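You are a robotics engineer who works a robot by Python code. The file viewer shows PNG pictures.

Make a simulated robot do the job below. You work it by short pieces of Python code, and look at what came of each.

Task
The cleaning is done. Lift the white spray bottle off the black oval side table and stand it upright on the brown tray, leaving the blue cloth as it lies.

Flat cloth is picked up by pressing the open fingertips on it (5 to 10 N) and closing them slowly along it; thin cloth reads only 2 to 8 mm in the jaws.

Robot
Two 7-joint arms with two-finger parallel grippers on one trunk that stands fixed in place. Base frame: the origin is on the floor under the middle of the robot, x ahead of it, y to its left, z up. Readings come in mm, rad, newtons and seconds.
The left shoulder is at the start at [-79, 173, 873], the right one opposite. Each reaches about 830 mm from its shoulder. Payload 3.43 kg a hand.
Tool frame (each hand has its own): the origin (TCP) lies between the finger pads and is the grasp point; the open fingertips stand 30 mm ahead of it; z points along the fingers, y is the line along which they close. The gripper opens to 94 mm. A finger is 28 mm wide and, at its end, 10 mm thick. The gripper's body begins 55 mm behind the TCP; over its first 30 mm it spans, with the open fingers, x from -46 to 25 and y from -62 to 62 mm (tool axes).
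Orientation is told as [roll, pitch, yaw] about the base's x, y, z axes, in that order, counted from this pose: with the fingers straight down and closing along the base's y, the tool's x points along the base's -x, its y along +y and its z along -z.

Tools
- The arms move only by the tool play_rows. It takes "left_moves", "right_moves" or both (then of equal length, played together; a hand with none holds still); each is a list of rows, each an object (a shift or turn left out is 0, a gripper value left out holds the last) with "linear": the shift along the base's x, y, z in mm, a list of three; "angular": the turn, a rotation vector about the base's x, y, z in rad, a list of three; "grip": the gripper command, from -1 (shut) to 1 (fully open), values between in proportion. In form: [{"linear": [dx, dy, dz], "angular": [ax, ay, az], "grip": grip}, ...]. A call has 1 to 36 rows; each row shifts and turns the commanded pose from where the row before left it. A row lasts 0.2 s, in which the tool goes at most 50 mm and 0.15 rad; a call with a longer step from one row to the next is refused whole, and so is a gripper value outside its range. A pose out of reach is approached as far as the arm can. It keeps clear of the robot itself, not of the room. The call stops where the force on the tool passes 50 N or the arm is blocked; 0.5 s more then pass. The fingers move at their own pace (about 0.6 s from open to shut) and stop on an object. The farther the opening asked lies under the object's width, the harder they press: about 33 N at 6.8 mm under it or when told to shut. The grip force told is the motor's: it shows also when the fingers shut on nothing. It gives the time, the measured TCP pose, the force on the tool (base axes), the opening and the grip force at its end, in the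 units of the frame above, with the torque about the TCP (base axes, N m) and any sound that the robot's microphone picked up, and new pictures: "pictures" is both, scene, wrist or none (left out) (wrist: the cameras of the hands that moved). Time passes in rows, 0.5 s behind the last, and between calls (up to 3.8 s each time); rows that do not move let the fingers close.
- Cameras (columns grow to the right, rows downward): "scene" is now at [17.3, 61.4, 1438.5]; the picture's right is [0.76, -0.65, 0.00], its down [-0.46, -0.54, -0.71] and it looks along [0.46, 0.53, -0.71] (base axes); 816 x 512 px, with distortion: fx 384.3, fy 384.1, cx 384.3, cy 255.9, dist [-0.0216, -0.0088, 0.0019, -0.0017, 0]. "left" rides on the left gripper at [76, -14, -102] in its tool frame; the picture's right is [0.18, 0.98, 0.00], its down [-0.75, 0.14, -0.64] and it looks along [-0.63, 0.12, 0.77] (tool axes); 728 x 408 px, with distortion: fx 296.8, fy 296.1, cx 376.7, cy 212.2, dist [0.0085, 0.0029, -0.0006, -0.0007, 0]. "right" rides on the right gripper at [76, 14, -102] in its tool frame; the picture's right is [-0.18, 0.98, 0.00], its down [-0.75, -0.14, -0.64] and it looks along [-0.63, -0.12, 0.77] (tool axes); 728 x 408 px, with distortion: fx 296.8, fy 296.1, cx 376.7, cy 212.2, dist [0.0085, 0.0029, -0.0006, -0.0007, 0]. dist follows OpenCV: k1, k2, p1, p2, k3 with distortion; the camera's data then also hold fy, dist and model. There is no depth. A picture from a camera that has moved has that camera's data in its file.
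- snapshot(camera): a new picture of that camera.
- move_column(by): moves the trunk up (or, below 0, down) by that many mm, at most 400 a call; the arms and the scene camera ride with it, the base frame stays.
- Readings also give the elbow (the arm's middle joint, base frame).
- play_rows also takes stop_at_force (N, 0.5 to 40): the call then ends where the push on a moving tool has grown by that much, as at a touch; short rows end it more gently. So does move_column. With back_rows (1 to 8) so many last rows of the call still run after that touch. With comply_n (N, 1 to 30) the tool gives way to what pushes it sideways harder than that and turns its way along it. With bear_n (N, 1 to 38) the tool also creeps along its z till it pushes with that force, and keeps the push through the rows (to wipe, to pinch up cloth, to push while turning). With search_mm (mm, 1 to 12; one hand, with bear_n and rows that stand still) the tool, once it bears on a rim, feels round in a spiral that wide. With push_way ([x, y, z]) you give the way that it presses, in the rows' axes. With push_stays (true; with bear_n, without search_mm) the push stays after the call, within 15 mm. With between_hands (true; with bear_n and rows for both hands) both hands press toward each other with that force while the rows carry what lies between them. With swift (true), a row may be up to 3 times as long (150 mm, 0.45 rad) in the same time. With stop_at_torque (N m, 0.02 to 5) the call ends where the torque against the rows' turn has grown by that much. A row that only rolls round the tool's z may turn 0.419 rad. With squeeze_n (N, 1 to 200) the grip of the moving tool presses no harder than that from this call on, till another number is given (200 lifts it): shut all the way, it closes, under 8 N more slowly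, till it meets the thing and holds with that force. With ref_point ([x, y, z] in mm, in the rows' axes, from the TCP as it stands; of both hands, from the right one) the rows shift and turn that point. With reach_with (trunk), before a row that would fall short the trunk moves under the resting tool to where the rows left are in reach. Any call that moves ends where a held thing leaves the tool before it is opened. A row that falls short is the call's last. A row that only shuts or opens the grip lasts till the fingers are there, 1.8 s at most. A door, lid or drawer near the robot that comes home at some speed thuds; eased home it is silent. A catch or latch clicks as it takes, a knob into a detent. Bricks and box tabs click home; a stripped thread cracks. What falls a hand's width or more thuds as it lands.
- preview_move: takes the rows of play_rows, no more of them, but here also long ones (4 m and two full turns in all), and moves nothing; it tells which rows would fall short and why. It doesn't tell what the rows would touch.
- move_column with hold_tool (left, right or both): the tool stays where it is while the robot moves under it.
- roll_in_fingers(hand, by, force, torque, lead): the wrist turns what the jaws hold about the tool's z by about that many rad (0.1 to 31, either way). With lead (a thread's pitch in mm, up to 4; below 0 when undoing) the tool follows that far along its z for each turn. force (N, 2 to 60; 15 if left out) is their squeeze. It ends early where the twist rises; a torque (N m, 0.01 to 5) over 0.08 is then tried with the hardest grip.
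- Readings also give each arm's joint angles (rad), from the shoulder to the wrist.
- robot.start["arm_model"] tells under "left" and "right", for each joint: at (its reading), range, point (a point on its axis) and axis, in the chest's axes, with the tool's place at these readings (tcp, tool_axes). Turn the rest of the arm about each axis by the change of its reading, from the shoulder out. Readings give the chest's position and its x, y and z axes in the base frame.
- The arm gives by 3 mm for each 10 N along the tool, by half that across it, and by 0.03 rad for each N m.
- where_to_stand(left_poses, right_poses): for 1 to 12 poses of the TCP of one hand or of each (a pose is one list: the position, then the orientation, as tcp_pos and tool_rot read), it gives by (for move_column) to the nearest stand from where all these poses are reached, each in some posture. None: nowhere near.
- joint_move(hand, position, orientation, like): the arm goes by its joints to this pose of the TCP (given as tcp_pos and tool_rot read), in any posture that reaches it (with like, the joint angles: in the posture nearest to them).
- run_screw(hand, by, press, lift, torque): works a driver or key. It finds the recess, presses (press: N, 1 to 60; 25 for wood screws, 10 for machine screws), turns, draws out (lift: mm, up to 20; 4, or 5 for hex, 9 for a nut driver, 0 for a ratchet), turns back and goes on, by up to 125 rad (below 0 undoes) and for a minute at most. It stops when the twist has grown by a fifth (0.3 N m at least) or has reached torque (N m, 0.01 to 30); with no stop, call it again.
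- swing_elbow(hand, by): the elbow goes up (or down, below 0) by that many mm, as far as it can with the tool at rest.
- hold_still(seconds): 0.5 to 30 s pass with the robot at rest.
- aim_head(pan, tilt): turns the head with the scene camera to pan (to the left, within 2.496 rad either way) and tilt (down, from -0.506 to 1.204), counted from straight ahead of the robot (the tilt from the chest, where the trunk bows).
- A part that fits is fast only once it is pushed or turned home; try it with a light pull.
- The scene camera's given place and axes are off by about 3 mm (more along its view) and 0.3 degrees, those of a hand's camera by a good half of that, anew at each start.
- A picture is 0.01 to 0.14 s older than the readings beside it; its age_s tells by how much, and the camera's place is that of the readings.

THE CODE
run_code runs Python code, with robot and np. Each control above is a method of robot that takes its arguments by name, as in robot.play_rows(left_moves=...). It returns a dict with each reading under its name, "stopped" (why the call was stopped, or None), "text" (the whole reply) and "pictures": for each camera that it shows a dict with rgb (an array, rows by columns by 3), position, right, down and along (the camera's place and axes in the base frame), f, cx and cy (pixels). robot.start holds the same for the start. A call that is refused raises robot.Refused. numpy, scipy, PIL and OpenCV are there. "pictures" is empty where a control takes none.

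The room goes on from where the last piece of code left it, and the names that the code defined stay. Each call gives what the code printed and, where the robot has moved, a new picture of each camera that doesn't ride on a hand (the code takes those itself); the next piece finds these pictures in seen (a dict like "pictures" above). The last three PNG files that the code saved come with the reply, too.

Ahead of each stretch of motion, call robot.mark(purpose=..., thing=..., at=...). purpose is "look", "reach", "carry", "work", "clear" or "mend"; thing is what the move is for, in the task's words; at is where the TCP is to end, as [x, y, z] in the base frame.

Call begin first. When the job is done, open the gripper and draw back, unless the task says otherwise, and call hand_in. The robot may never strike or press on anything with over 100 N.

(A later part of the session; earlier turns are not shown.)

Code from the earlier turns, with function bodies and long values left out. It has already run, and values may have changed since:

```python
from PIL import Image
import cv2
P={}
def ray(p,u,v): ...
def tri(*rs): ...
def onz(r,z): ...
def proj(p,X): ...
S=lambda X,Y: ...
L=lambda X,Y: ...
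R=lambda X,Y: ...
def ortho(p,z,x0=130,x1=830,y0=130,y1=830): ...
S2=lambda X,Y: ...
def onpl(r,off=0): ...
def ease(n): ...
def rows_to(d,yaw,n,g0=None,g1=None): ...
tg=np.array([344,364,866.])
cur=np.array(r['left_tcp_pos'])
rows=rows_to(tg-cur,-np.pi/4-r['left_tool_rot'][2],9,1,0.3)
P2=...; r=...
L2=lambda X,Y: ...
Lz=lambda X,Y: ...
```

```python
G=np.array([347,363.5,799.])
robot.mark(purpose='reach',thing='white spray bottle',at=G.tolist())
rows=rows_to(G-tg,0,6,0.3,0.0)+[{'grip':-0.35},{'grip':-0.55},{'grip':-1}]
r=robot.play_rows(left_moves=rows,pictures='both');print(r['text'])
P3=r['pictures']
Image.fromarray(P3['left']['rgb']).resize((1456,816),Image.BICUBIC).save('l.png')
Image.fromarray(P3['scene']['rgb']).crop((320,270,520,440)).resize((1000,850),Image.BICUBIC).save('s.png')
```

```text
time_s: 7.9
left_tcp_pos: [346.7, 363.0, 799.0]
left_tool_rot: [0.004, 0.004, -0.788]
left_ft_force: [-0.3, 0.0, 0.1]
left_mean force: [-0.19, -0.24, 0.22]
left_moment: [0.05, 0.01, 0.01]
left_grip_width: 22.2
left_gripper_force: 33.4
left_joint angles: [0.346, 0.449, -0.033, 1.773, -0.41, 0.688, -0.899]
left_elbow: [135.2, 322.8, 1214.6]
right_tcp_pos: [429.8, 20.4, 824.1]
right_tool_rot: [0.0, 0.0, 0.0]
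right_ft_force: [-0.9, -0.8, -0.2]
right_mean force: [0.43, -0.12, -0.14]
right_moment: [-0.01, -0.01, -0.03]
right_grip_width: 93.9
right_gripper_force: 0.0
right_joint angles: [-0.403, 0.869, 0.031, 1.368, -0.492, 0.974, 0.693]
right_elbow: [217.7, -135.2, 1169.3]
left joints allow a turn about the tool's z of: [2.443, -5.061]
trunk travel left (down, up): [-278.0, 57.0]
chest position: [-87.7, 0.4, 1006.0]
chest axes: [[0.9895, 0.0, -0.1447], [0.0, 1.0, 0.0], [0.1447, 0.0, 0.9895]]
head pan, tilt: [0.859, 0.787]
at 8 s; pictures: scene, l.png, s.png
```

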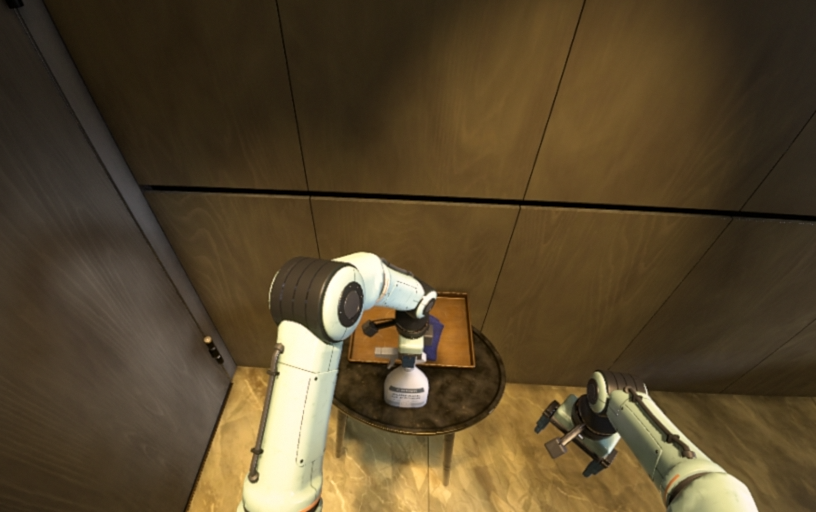

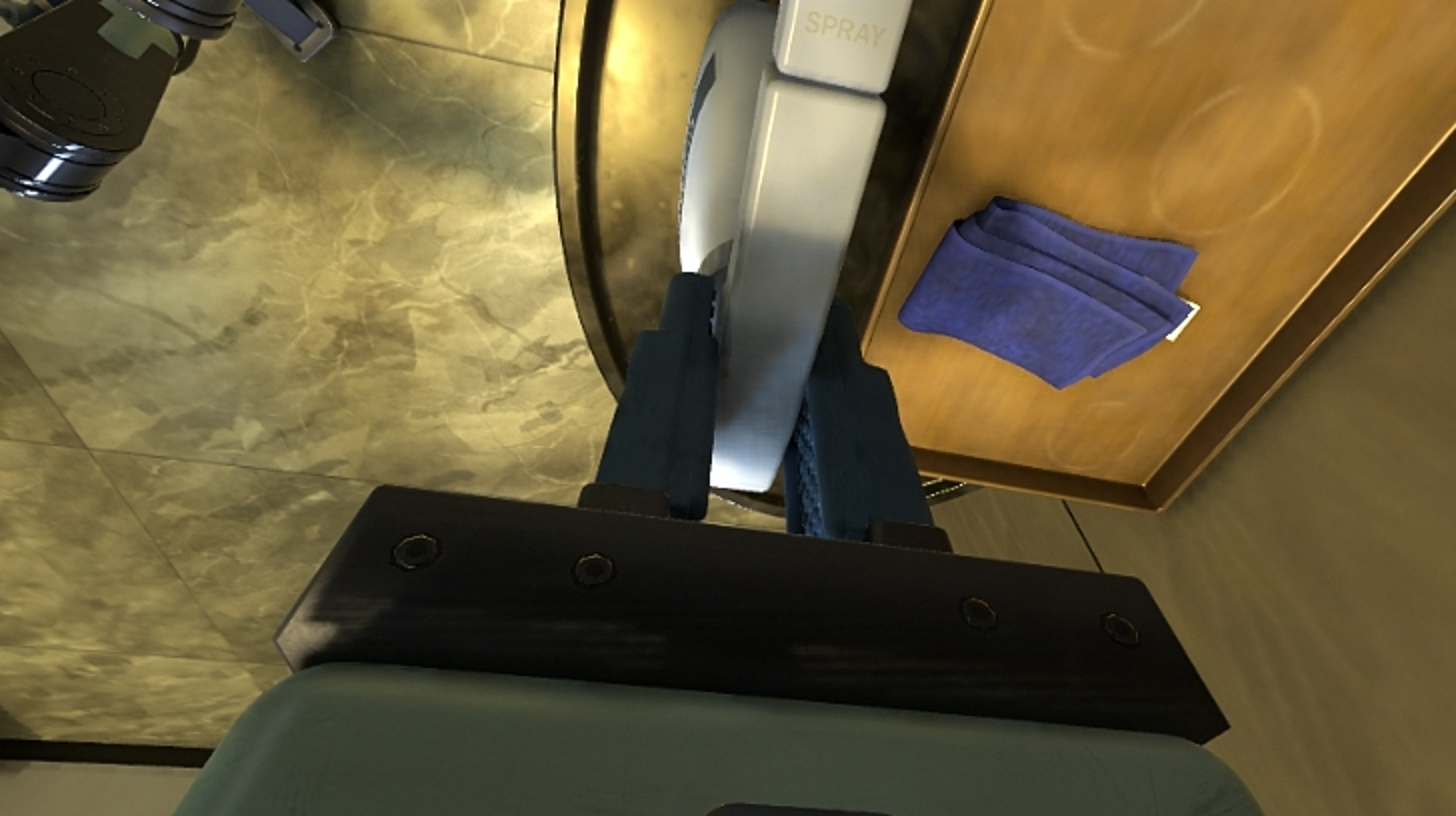

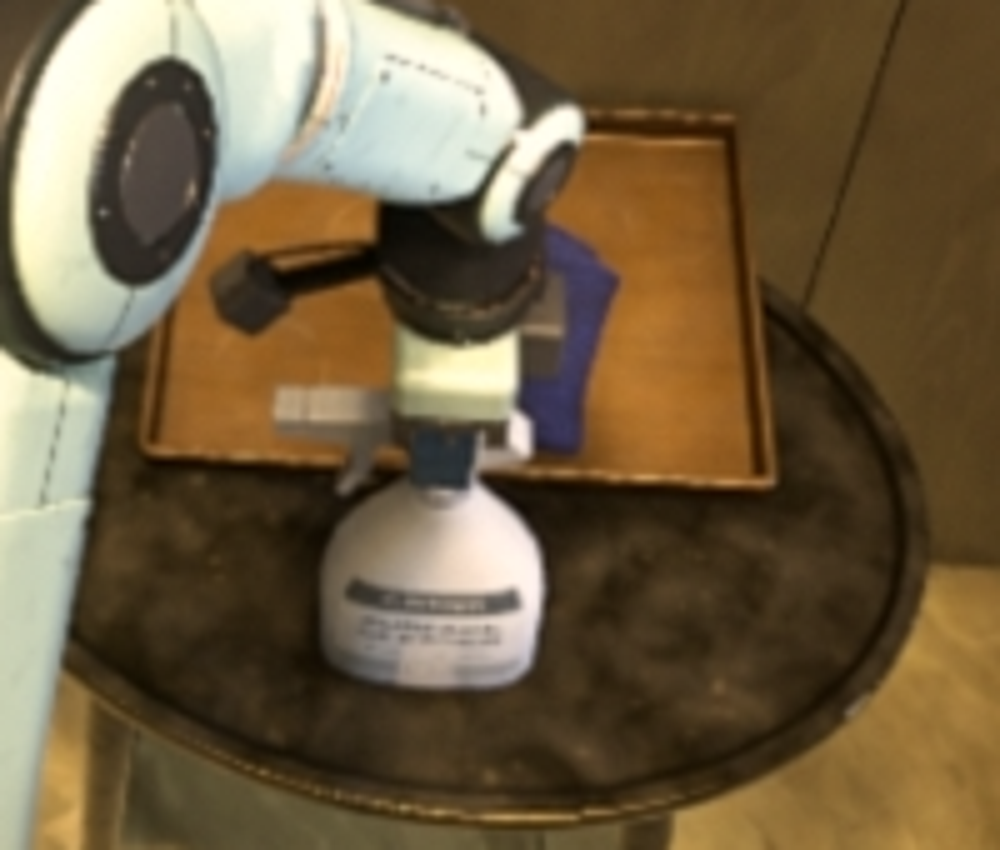

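```python
T=np.array([419,537,822.])
robot.mark(purpose='carry',thing='white spray bottle',at=[419,537,803])
n_=18;t=np.linspace(0,1,n_+1)
sm=lambda x:(lambda c:c*c*(3-2*c))(np.clip(x,0,1))
h=sm((t-0.17)/0.72);z=G[2]+65*sm(t/0.36)+(T[2]-G[2]-65)*sm((t-0.7)/0.3)
path=np.column_stack([G[0]+(T[0]-G[0])*h,G[1]+(T[1]-G[1])*h,z])
rows=[{'linear':d.tolist()} for d in np.diff(path,axis=0)]
print(np.column_stack([path[:,0]+path[:,1],path[:,2]-G[2]]).round())
pv=robot.preview_move(left_moves=rows);print(pv['text'])
if 'every row' in pv['text']:
    r=robot.play_rows(left_moves=rows,pictures='both');print(r['text'])
    P4=r['pictures']
    Image.fromarray(P4['left']['rgb']).resize((1456,816),Image.BICUBIC).save('l.png')
    Image.fromarray(P4['scene']['rgb']).crop((310,240,510,410)).resize((1000,850),Image.BICUBIC).save('s.png')
```

```text
[[710.   0.]
 [710.   4.]
 [710.  15.]
 [710.  29.]
 [714.  44.]
 [725.  56.]
 [743.  64.]
 [765.  65.]
 [790.  65.]
 [818.  65.]
 [846.  65.]
 [874.  65.]
 [900.  65.]
 [922.  64.]
 [940.  58.]
 [952.  47.]
 [956.  36.]
 [956.  27.]
 [956.  23.]]
every row is in reach
time_s: 12.1
left_tcp_pos: [418.8, 537.3, 821.6]
left_tool_rot: [0.002, 0.004, -0.788]
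left_ft_force: [-0.5, 0.3, -3.3]
left_moment: [0.03, -0.01, 0.01]
left_grip_width: 22.2
left_gripper_force: 32.8
left_joint angles: [0.586, 0.833, 0.014, 0.782, -0.236, 1.213, -1.344]
left_elbow: [177.5, 376.4, 1096.2]
right_tcp_pos: [430.0, 20.6, 824.0]
right_tool_rot: [0.0, 0.0, 0.0]
right_ft_force: [-0.2, -0.3, 0.4]
right_moment: [0.02, 0.0, -0.03]
right_grip_width: 93.9
right_gripper_force: 0.0
right_joint angles: [-0.403, 0.869, 0.031, 1.368, -0.492, 0.974, 0.693]
right_elbow: [217.7, -135.2, 1169.3]
left joints allow a turn about the tool's z of: [1.745, -4.712]
trunk travel left (down, up): [-278.0, 57.0]
chest position: [-87.5, 0.6, 1006.1]
chest axes: [[0.9894, 0.0, -0.1449], [0.0, 1.0, -0.0002], [0.1449, 0.0002, 0.9894]]
head pan, tilt: [0.859, 0.787]
at 12 s; pictures: scene, l.png, s.png
```

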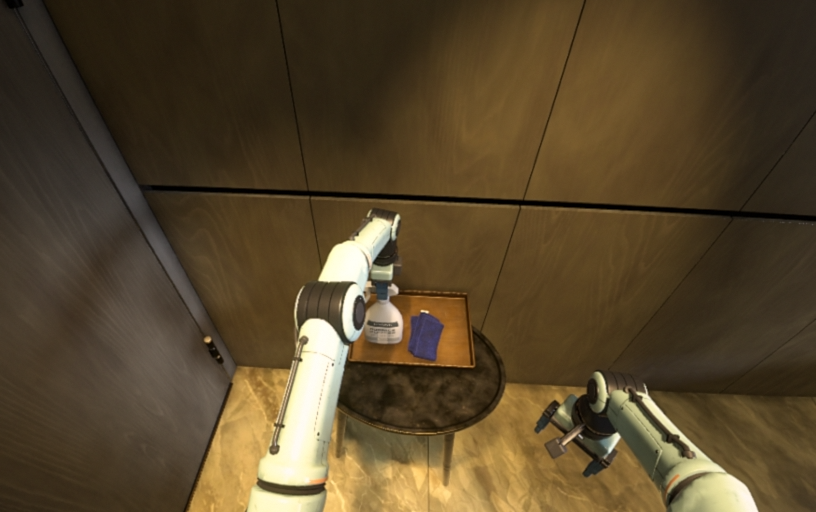

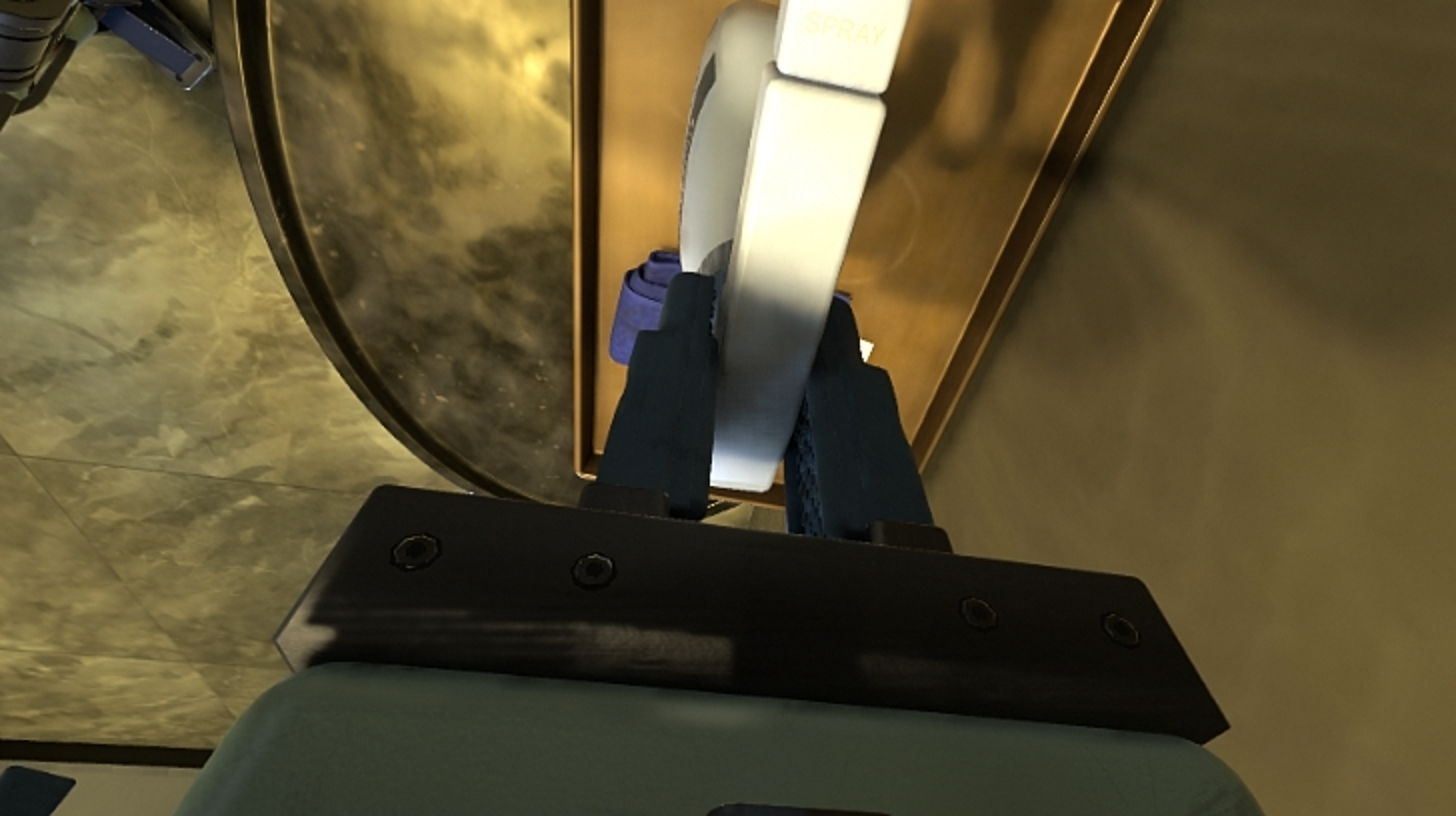

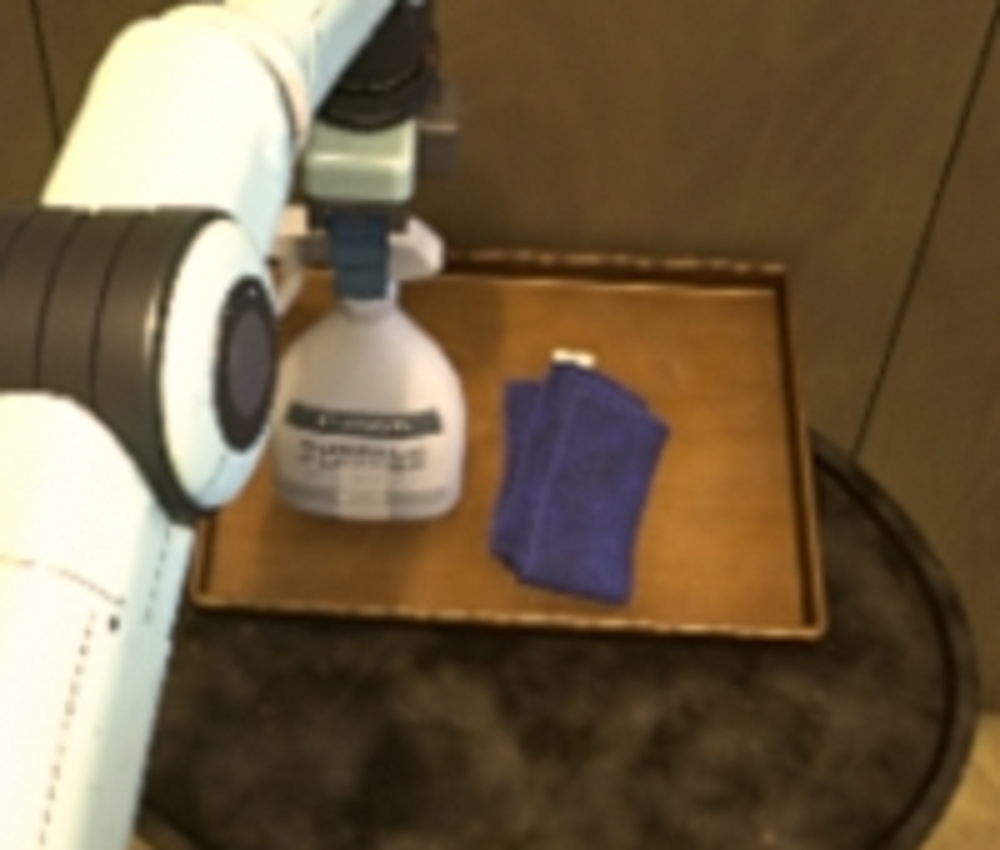

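```python
r=robot.play_rows(left_moves=[{'linear':[0,0,-4]}]*2+[{'linear':[0,0,-2]}]*9,stop_at_force=4,pictures='both');print(r['text'],r['stopped'])
P5=r['pictures']
Image.fromarray(P5['left']['rgb']).resize((1456,816),Image.BICUBIC).save('l.png')
Image.fromarray(P5['scene']['rgb']).crop((310,240,510,410)).resize((1000,850),Image.BICUBIC).save('s.png')
```

```text
time_s: 14.1
left_tcp_pos: [418.8, 536.4, 809.8]
left_tool_rot: [0.002, 0.002, -0.788]
left_ft_force: [0.7, -0.7, -2.6]
left_moment: [0.0, -0.03, -0.01]
left_grip_width: 22.2
left_gripper_force: 32.7
left_joint angles: [0.592, 0.845, 0.014, 0.798, -0.236, 1.187, -1.342]
left_elbow: [176.9, 374.7, 1092.9]
right_tcp_pos: [429.8, 20.5, 824.0]
right_tool_rot: [0.0, 0.0, 0.002]
right_ft_force: [-0.7, 0.6, -0.3]
right_moment: [-0.01, -0.02, 0.03]
right_grip_width: 93.9
right_gripper_force: 0.0
right_joint angles: [-0.403, 0.869, 0.031, 1.368, -0.492, 0.974, 0.693]
right_elbow: [217.7, -135.2, 1169.3]
left joints allow a turn about the tool's z of: [1.745, -4.712]
trunk travel left (down, up): [-278.0, 57.0]
chest position: [-87.6, 0.5, 1006.0]
chest axes: [[0.9895, 0.0, -0.1448], [0.0, 1.0, -0.0001], [0.1448, 0.0001, 0.9895]]
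head pan, tilt: [0.859, 0.787]
stopped in row 7 (left hand): the force on the tool changed by as much as was asked; the commanded pose now lies on the row's line, as far along as the tool got stopped in row 7 (left hand): the force on the tool changed by as much as was asked; the commanded pose now lies on the row's line, as far along as the tool got
at 14 s; pictures: scene, l.png, s.png
```

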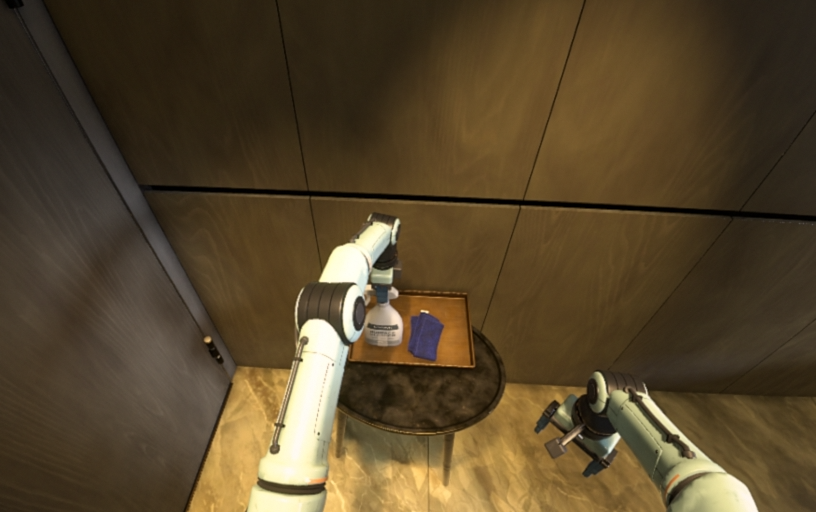

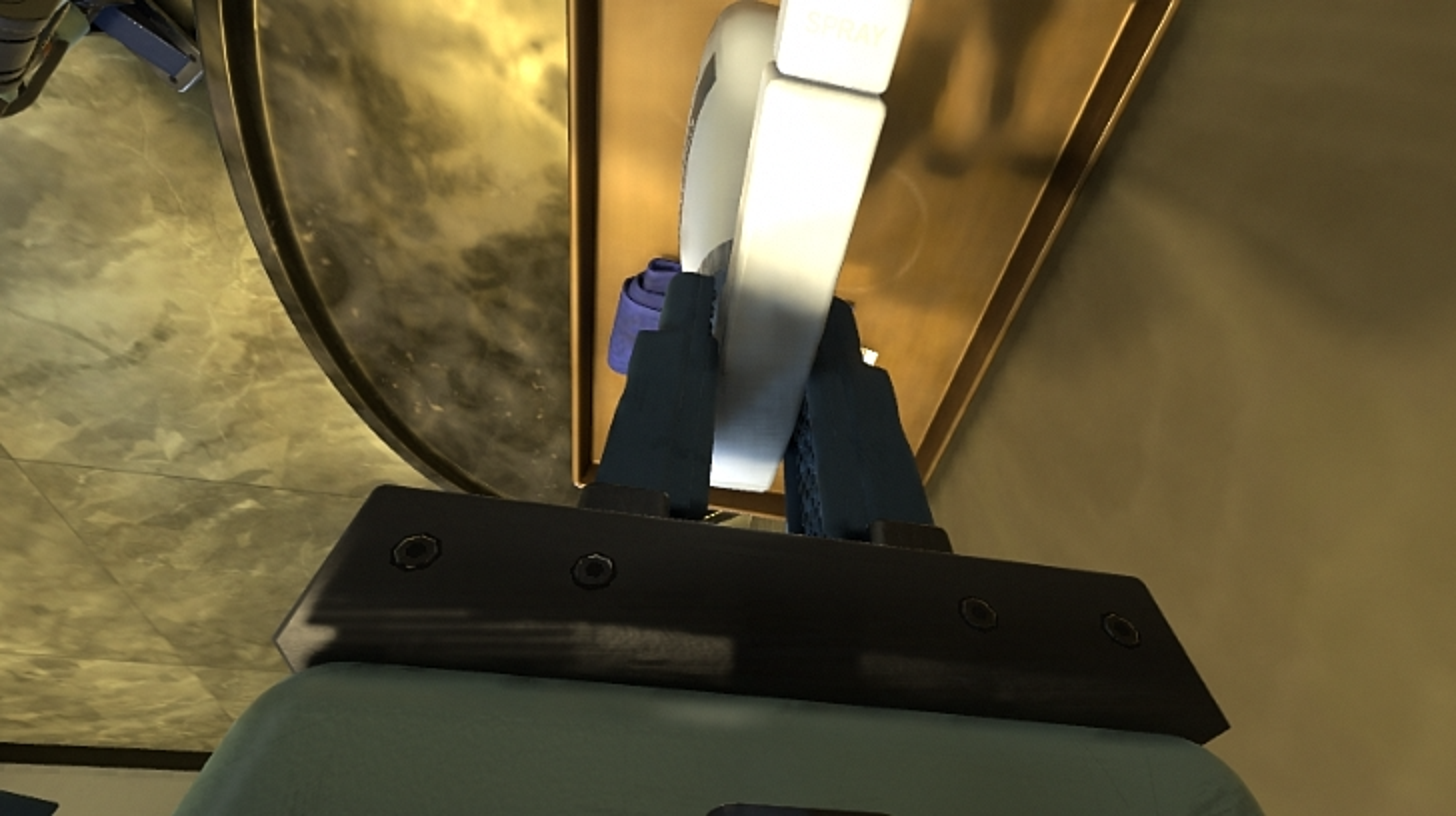

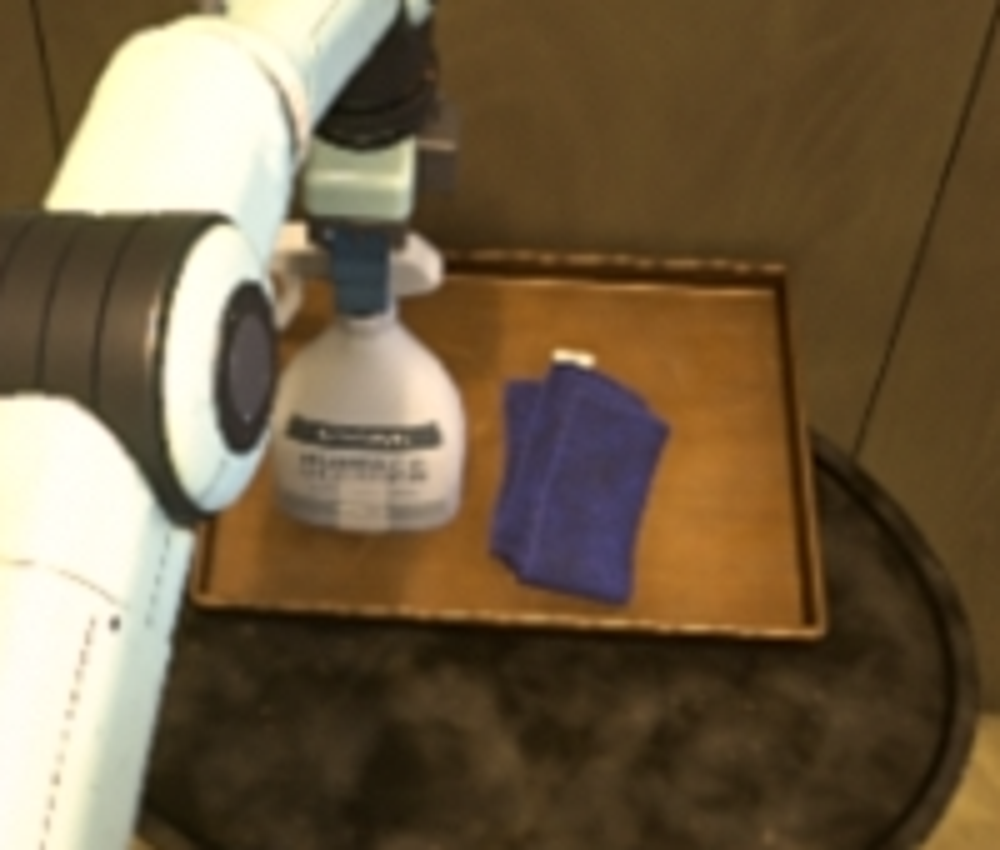

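```python
r=robot.play_rows(left_moves=[{'linear':[0,0,-1.3]},{},{},{}]);print({k:r[k] for k in r if k.startswith('left')},r['stopped'])
```

```text
{'left_tcp_pos': [417.4, 537.6, 808.7], 'left_tool_rot': [0.001, 0.002, -0.789], 'left_ft_force': [0.3, -0.6, -0.9], 'left_mean force': [-0.86, -0.02, 0.24], 'left_moment': [-0.06, -0.05, 0.02], 'left_grip_width': 22.2, 'left_gripper_force': 32.8, 'left_joint angles': [0.592, 0.852, 0.016, 0.782, -0.234, 1.196, -1.346], 'left_elbow': [176.7, 377.2, 1090.2], "left joints allow a turn about the tool's z of": [1.745, -4.712]} None
at 15 s; pictures: scene
```

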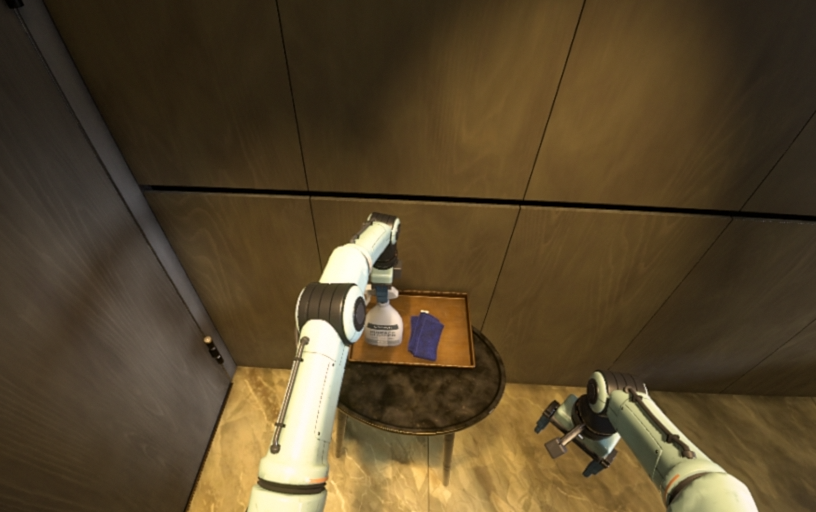

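```python
c0=np.array(r['left_tcp_pos']);E=np.array([345,475,915.])
robot.mark(purpose='clear',thing='white spray bottle',at=E.tolist())
n_=10;t=np.linspace(0,1,n_+1)
h=sm((t-0.35)/0.65);z=c0[2]+(E[2]-c0[2])*sm(t/0.8)
path=np.column_stack([c0[0]+(E[0]-c0[0])*h,c0[1]+(E[1]-c0[1])*h,z])
rows=[{'grip':g} for g in(-0.5,-0.35,-0.15,0.1,0.5,1)]+[{'linear':d.tolist()} for d in np.diff(path,axis=0)]
pv=robot.preview_move(left_moves=rows);print(pv['text'])
if 'every row' in pv['text']:
    r=robot.play_rows(left_moves=rows,pictures='both');print(r['text'])
    P6=r['pictures']
    Image.fromarray(P6['left']['rgb']).resize((1456,816),Image.BICUBIC).save('l.png')
    Image.fromarray(P6['scene']['rgb']).crop((310,240,510,410)).resize((1000,850),Image.BICUBIC).save('s.png')
```

```text
every row is in reach
time_s: 19.6
left_tcp_pos: [345.9, 474.6, 914.6]
left_tool_rot: [0.002, -0.002, -0.787]
left_ft_force: [1.0, 1.2, -0.5]
left_moment: [-0.03, 0.0, 0.01]
left_grip_width: 93.9
left_gripper_force: 0.0
left_joint angles: [0.536, 0.347, 0.01, 1.419, -0.255, 1.077, -1.253]
left_elbow: [99.6, 341.4, 1227.9]
right_tcp_pos: [429.8, 20.4, 824.1]
right_tool_rot: [0.0, 0.0, 0.0]
right_ft_force: [0.1, 0.5, 0.6]
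right_moment: [0.03, 0.0, 0.03]
right_grip_width: 93.9
right_gripper_force: 0.0
right_joint angles: [-0.403, 0.869, 0.031, 1.368, -0.492, 0.974, 0.693]
right_elbow: [217.7, -135.2, 1169.3]
left joints allow a turn about the tool's z of: [1.92, -5.061]
trunk travel left (down, up): [-278.0, 57.0]
chest position: [-87.7, 0.4, 1006.0]
chest axes: [[0.9895, 0.0, -0.1447], [0.0, 1.0, 0.0], [0.1447, 0.0, 0.9895]]
head pan, tilt: [0.859, 0.787]
at 20 s; pictures: scene, l.png, s.png
```

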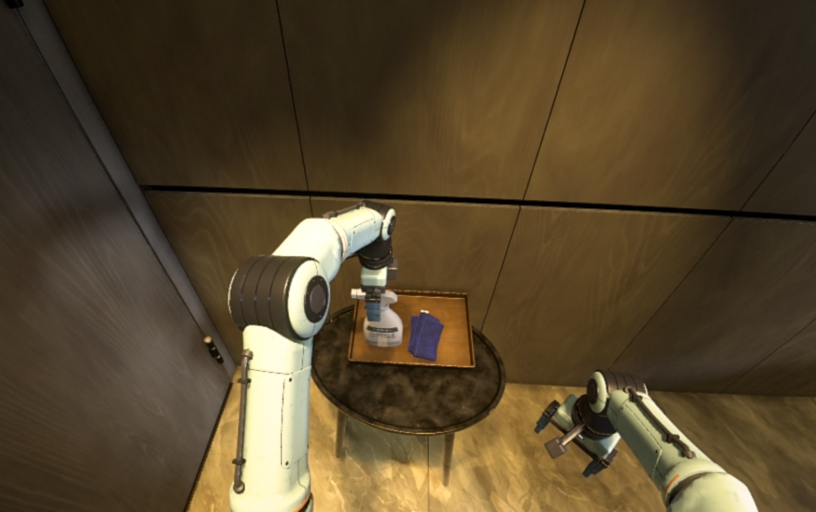

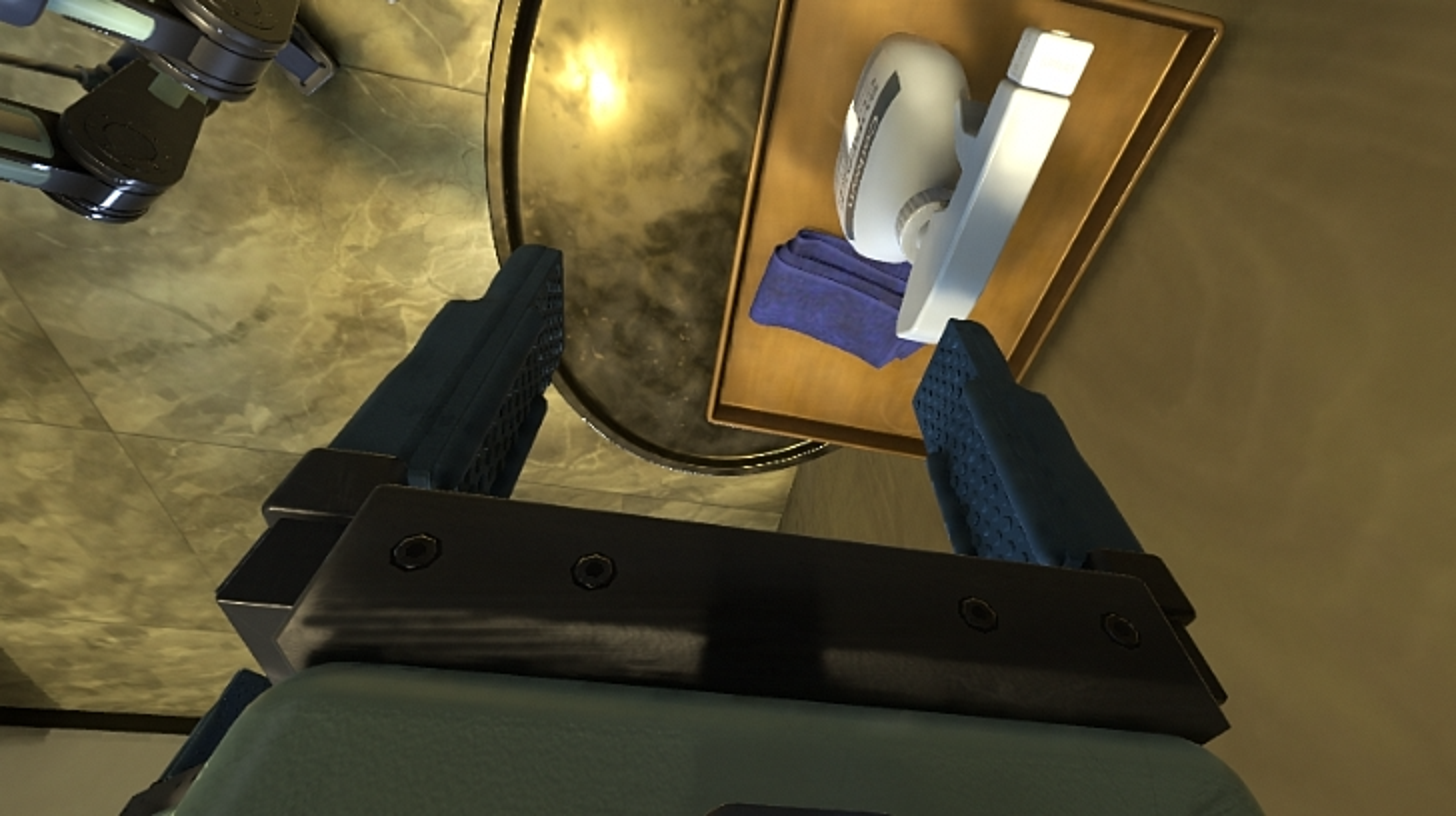

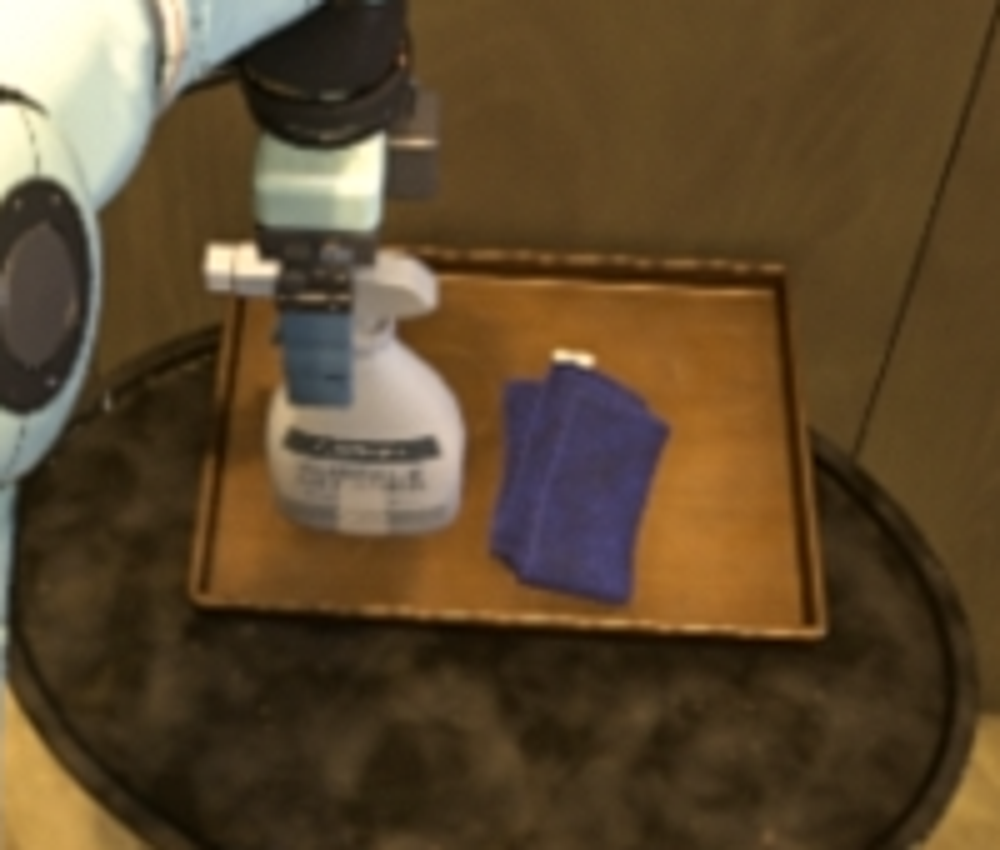

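```python
robot.hold_still(seconds=1)
p7=robot.snapshot(camera='left')['pictures']['left']
g=lambda p:cv2.cvtColor(p['rgb'],cv2.COLOR_RGB2GRAY)[5:175,410:560].astype(np.float32)
print('shift px',cv2.phaseCorrelate(g(P6['left']),g(p7)))
L6=lambda X,Y: ray(P6['left'],X/2-.25,Y/2-.25)
L3=lambda X,Y: ray(P3['left'],X/2-.25,Y/2-.25)
L4=lambda X,Y: ray(P4['left'],X/2-.25,Y/2-.25)
S6=lambda X,Y: ray(P6['scene'],310+X/5-.4+1,240+Y/5-.4+2.5)
print('head',onz(L6(1008,80),812),onz(L6(1070,97),812))
print('FR',tri(L6(708,420),L2(819,402),L4(576,474),R(630,120)))
print('BR',tri(L2(1120,452),L3(1160,511),S6(788,266)))
print('BL',tri(L6(1224,22),L(1027,385)))
Image.fromarray(p7['rgb']).resize((1456,816),Image.BICUBIC).save('l.png')
```

```text
shift px ((0.10756209765820302, 0.02692419807895874), 0.9721554541411224)
head [354.9 562.6 812. ] [370.2 576.6 812. ]
FR (array([542.4, 291.3, 601.2]), [0.8, 1.2, 0.1, 0.4])
BR (array([714.1, 468.4, 616.2]), [0.4, 2.2, 2.0])
BL (array([467.6, 710.4, 617.6]), [1.6, 1.6])
at 21 s; pictures: scene, l.png
```

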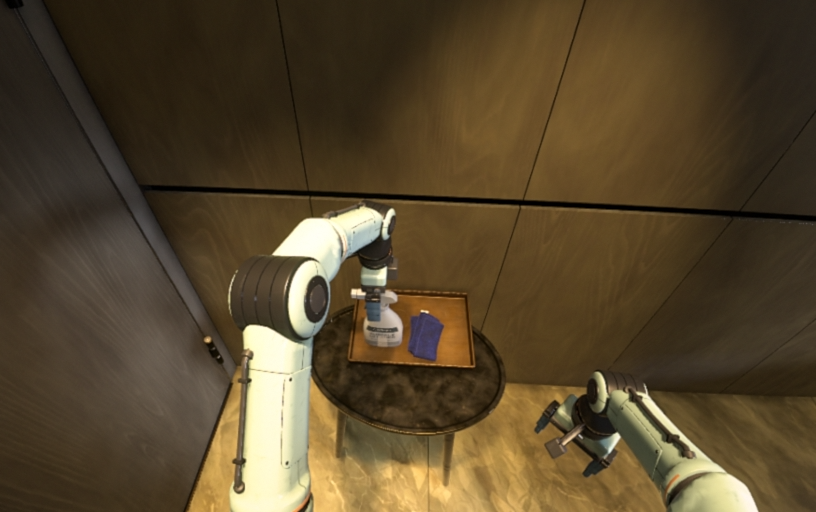

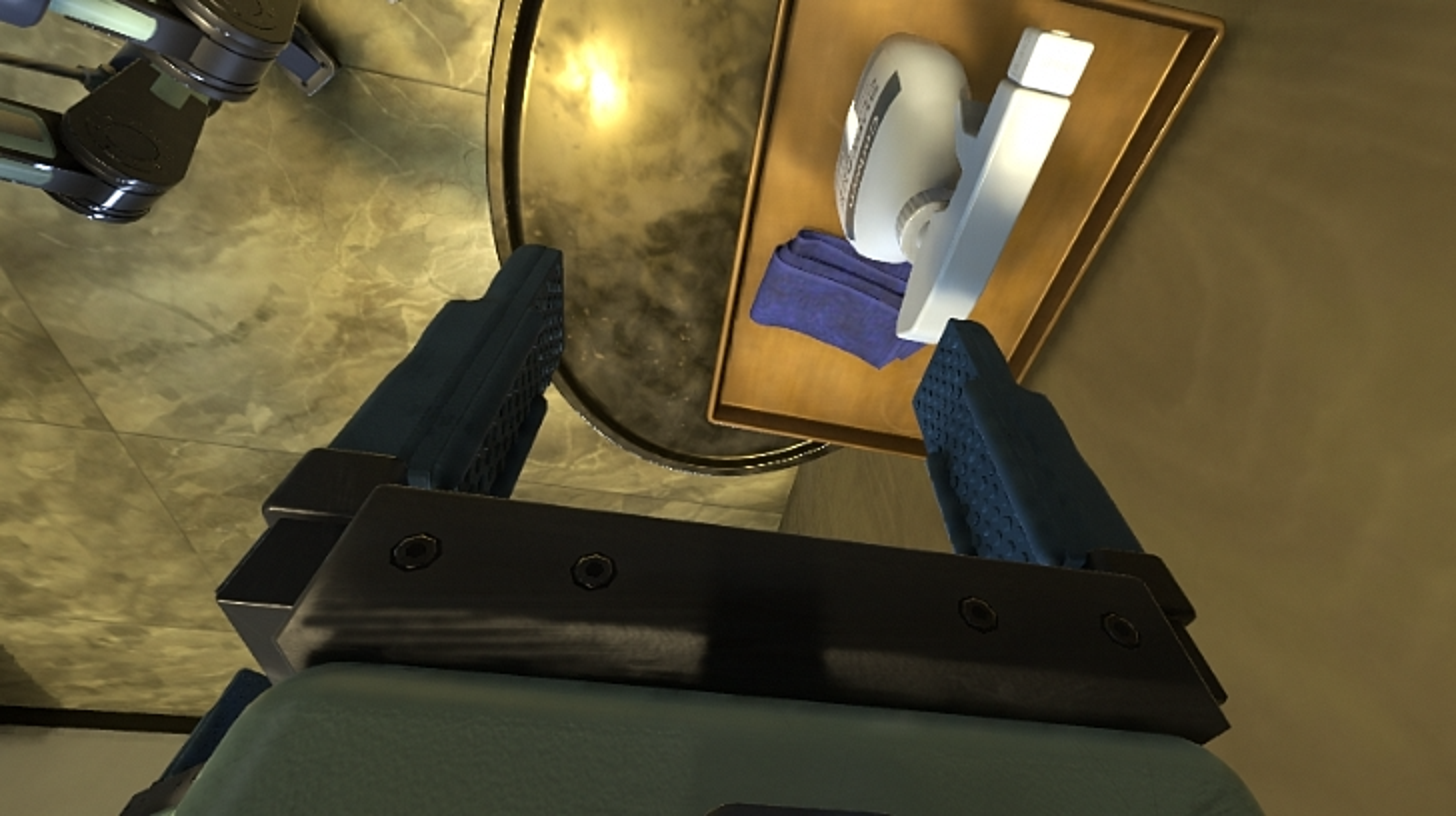

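Request:
hand_in()

```text
Handed in.
```

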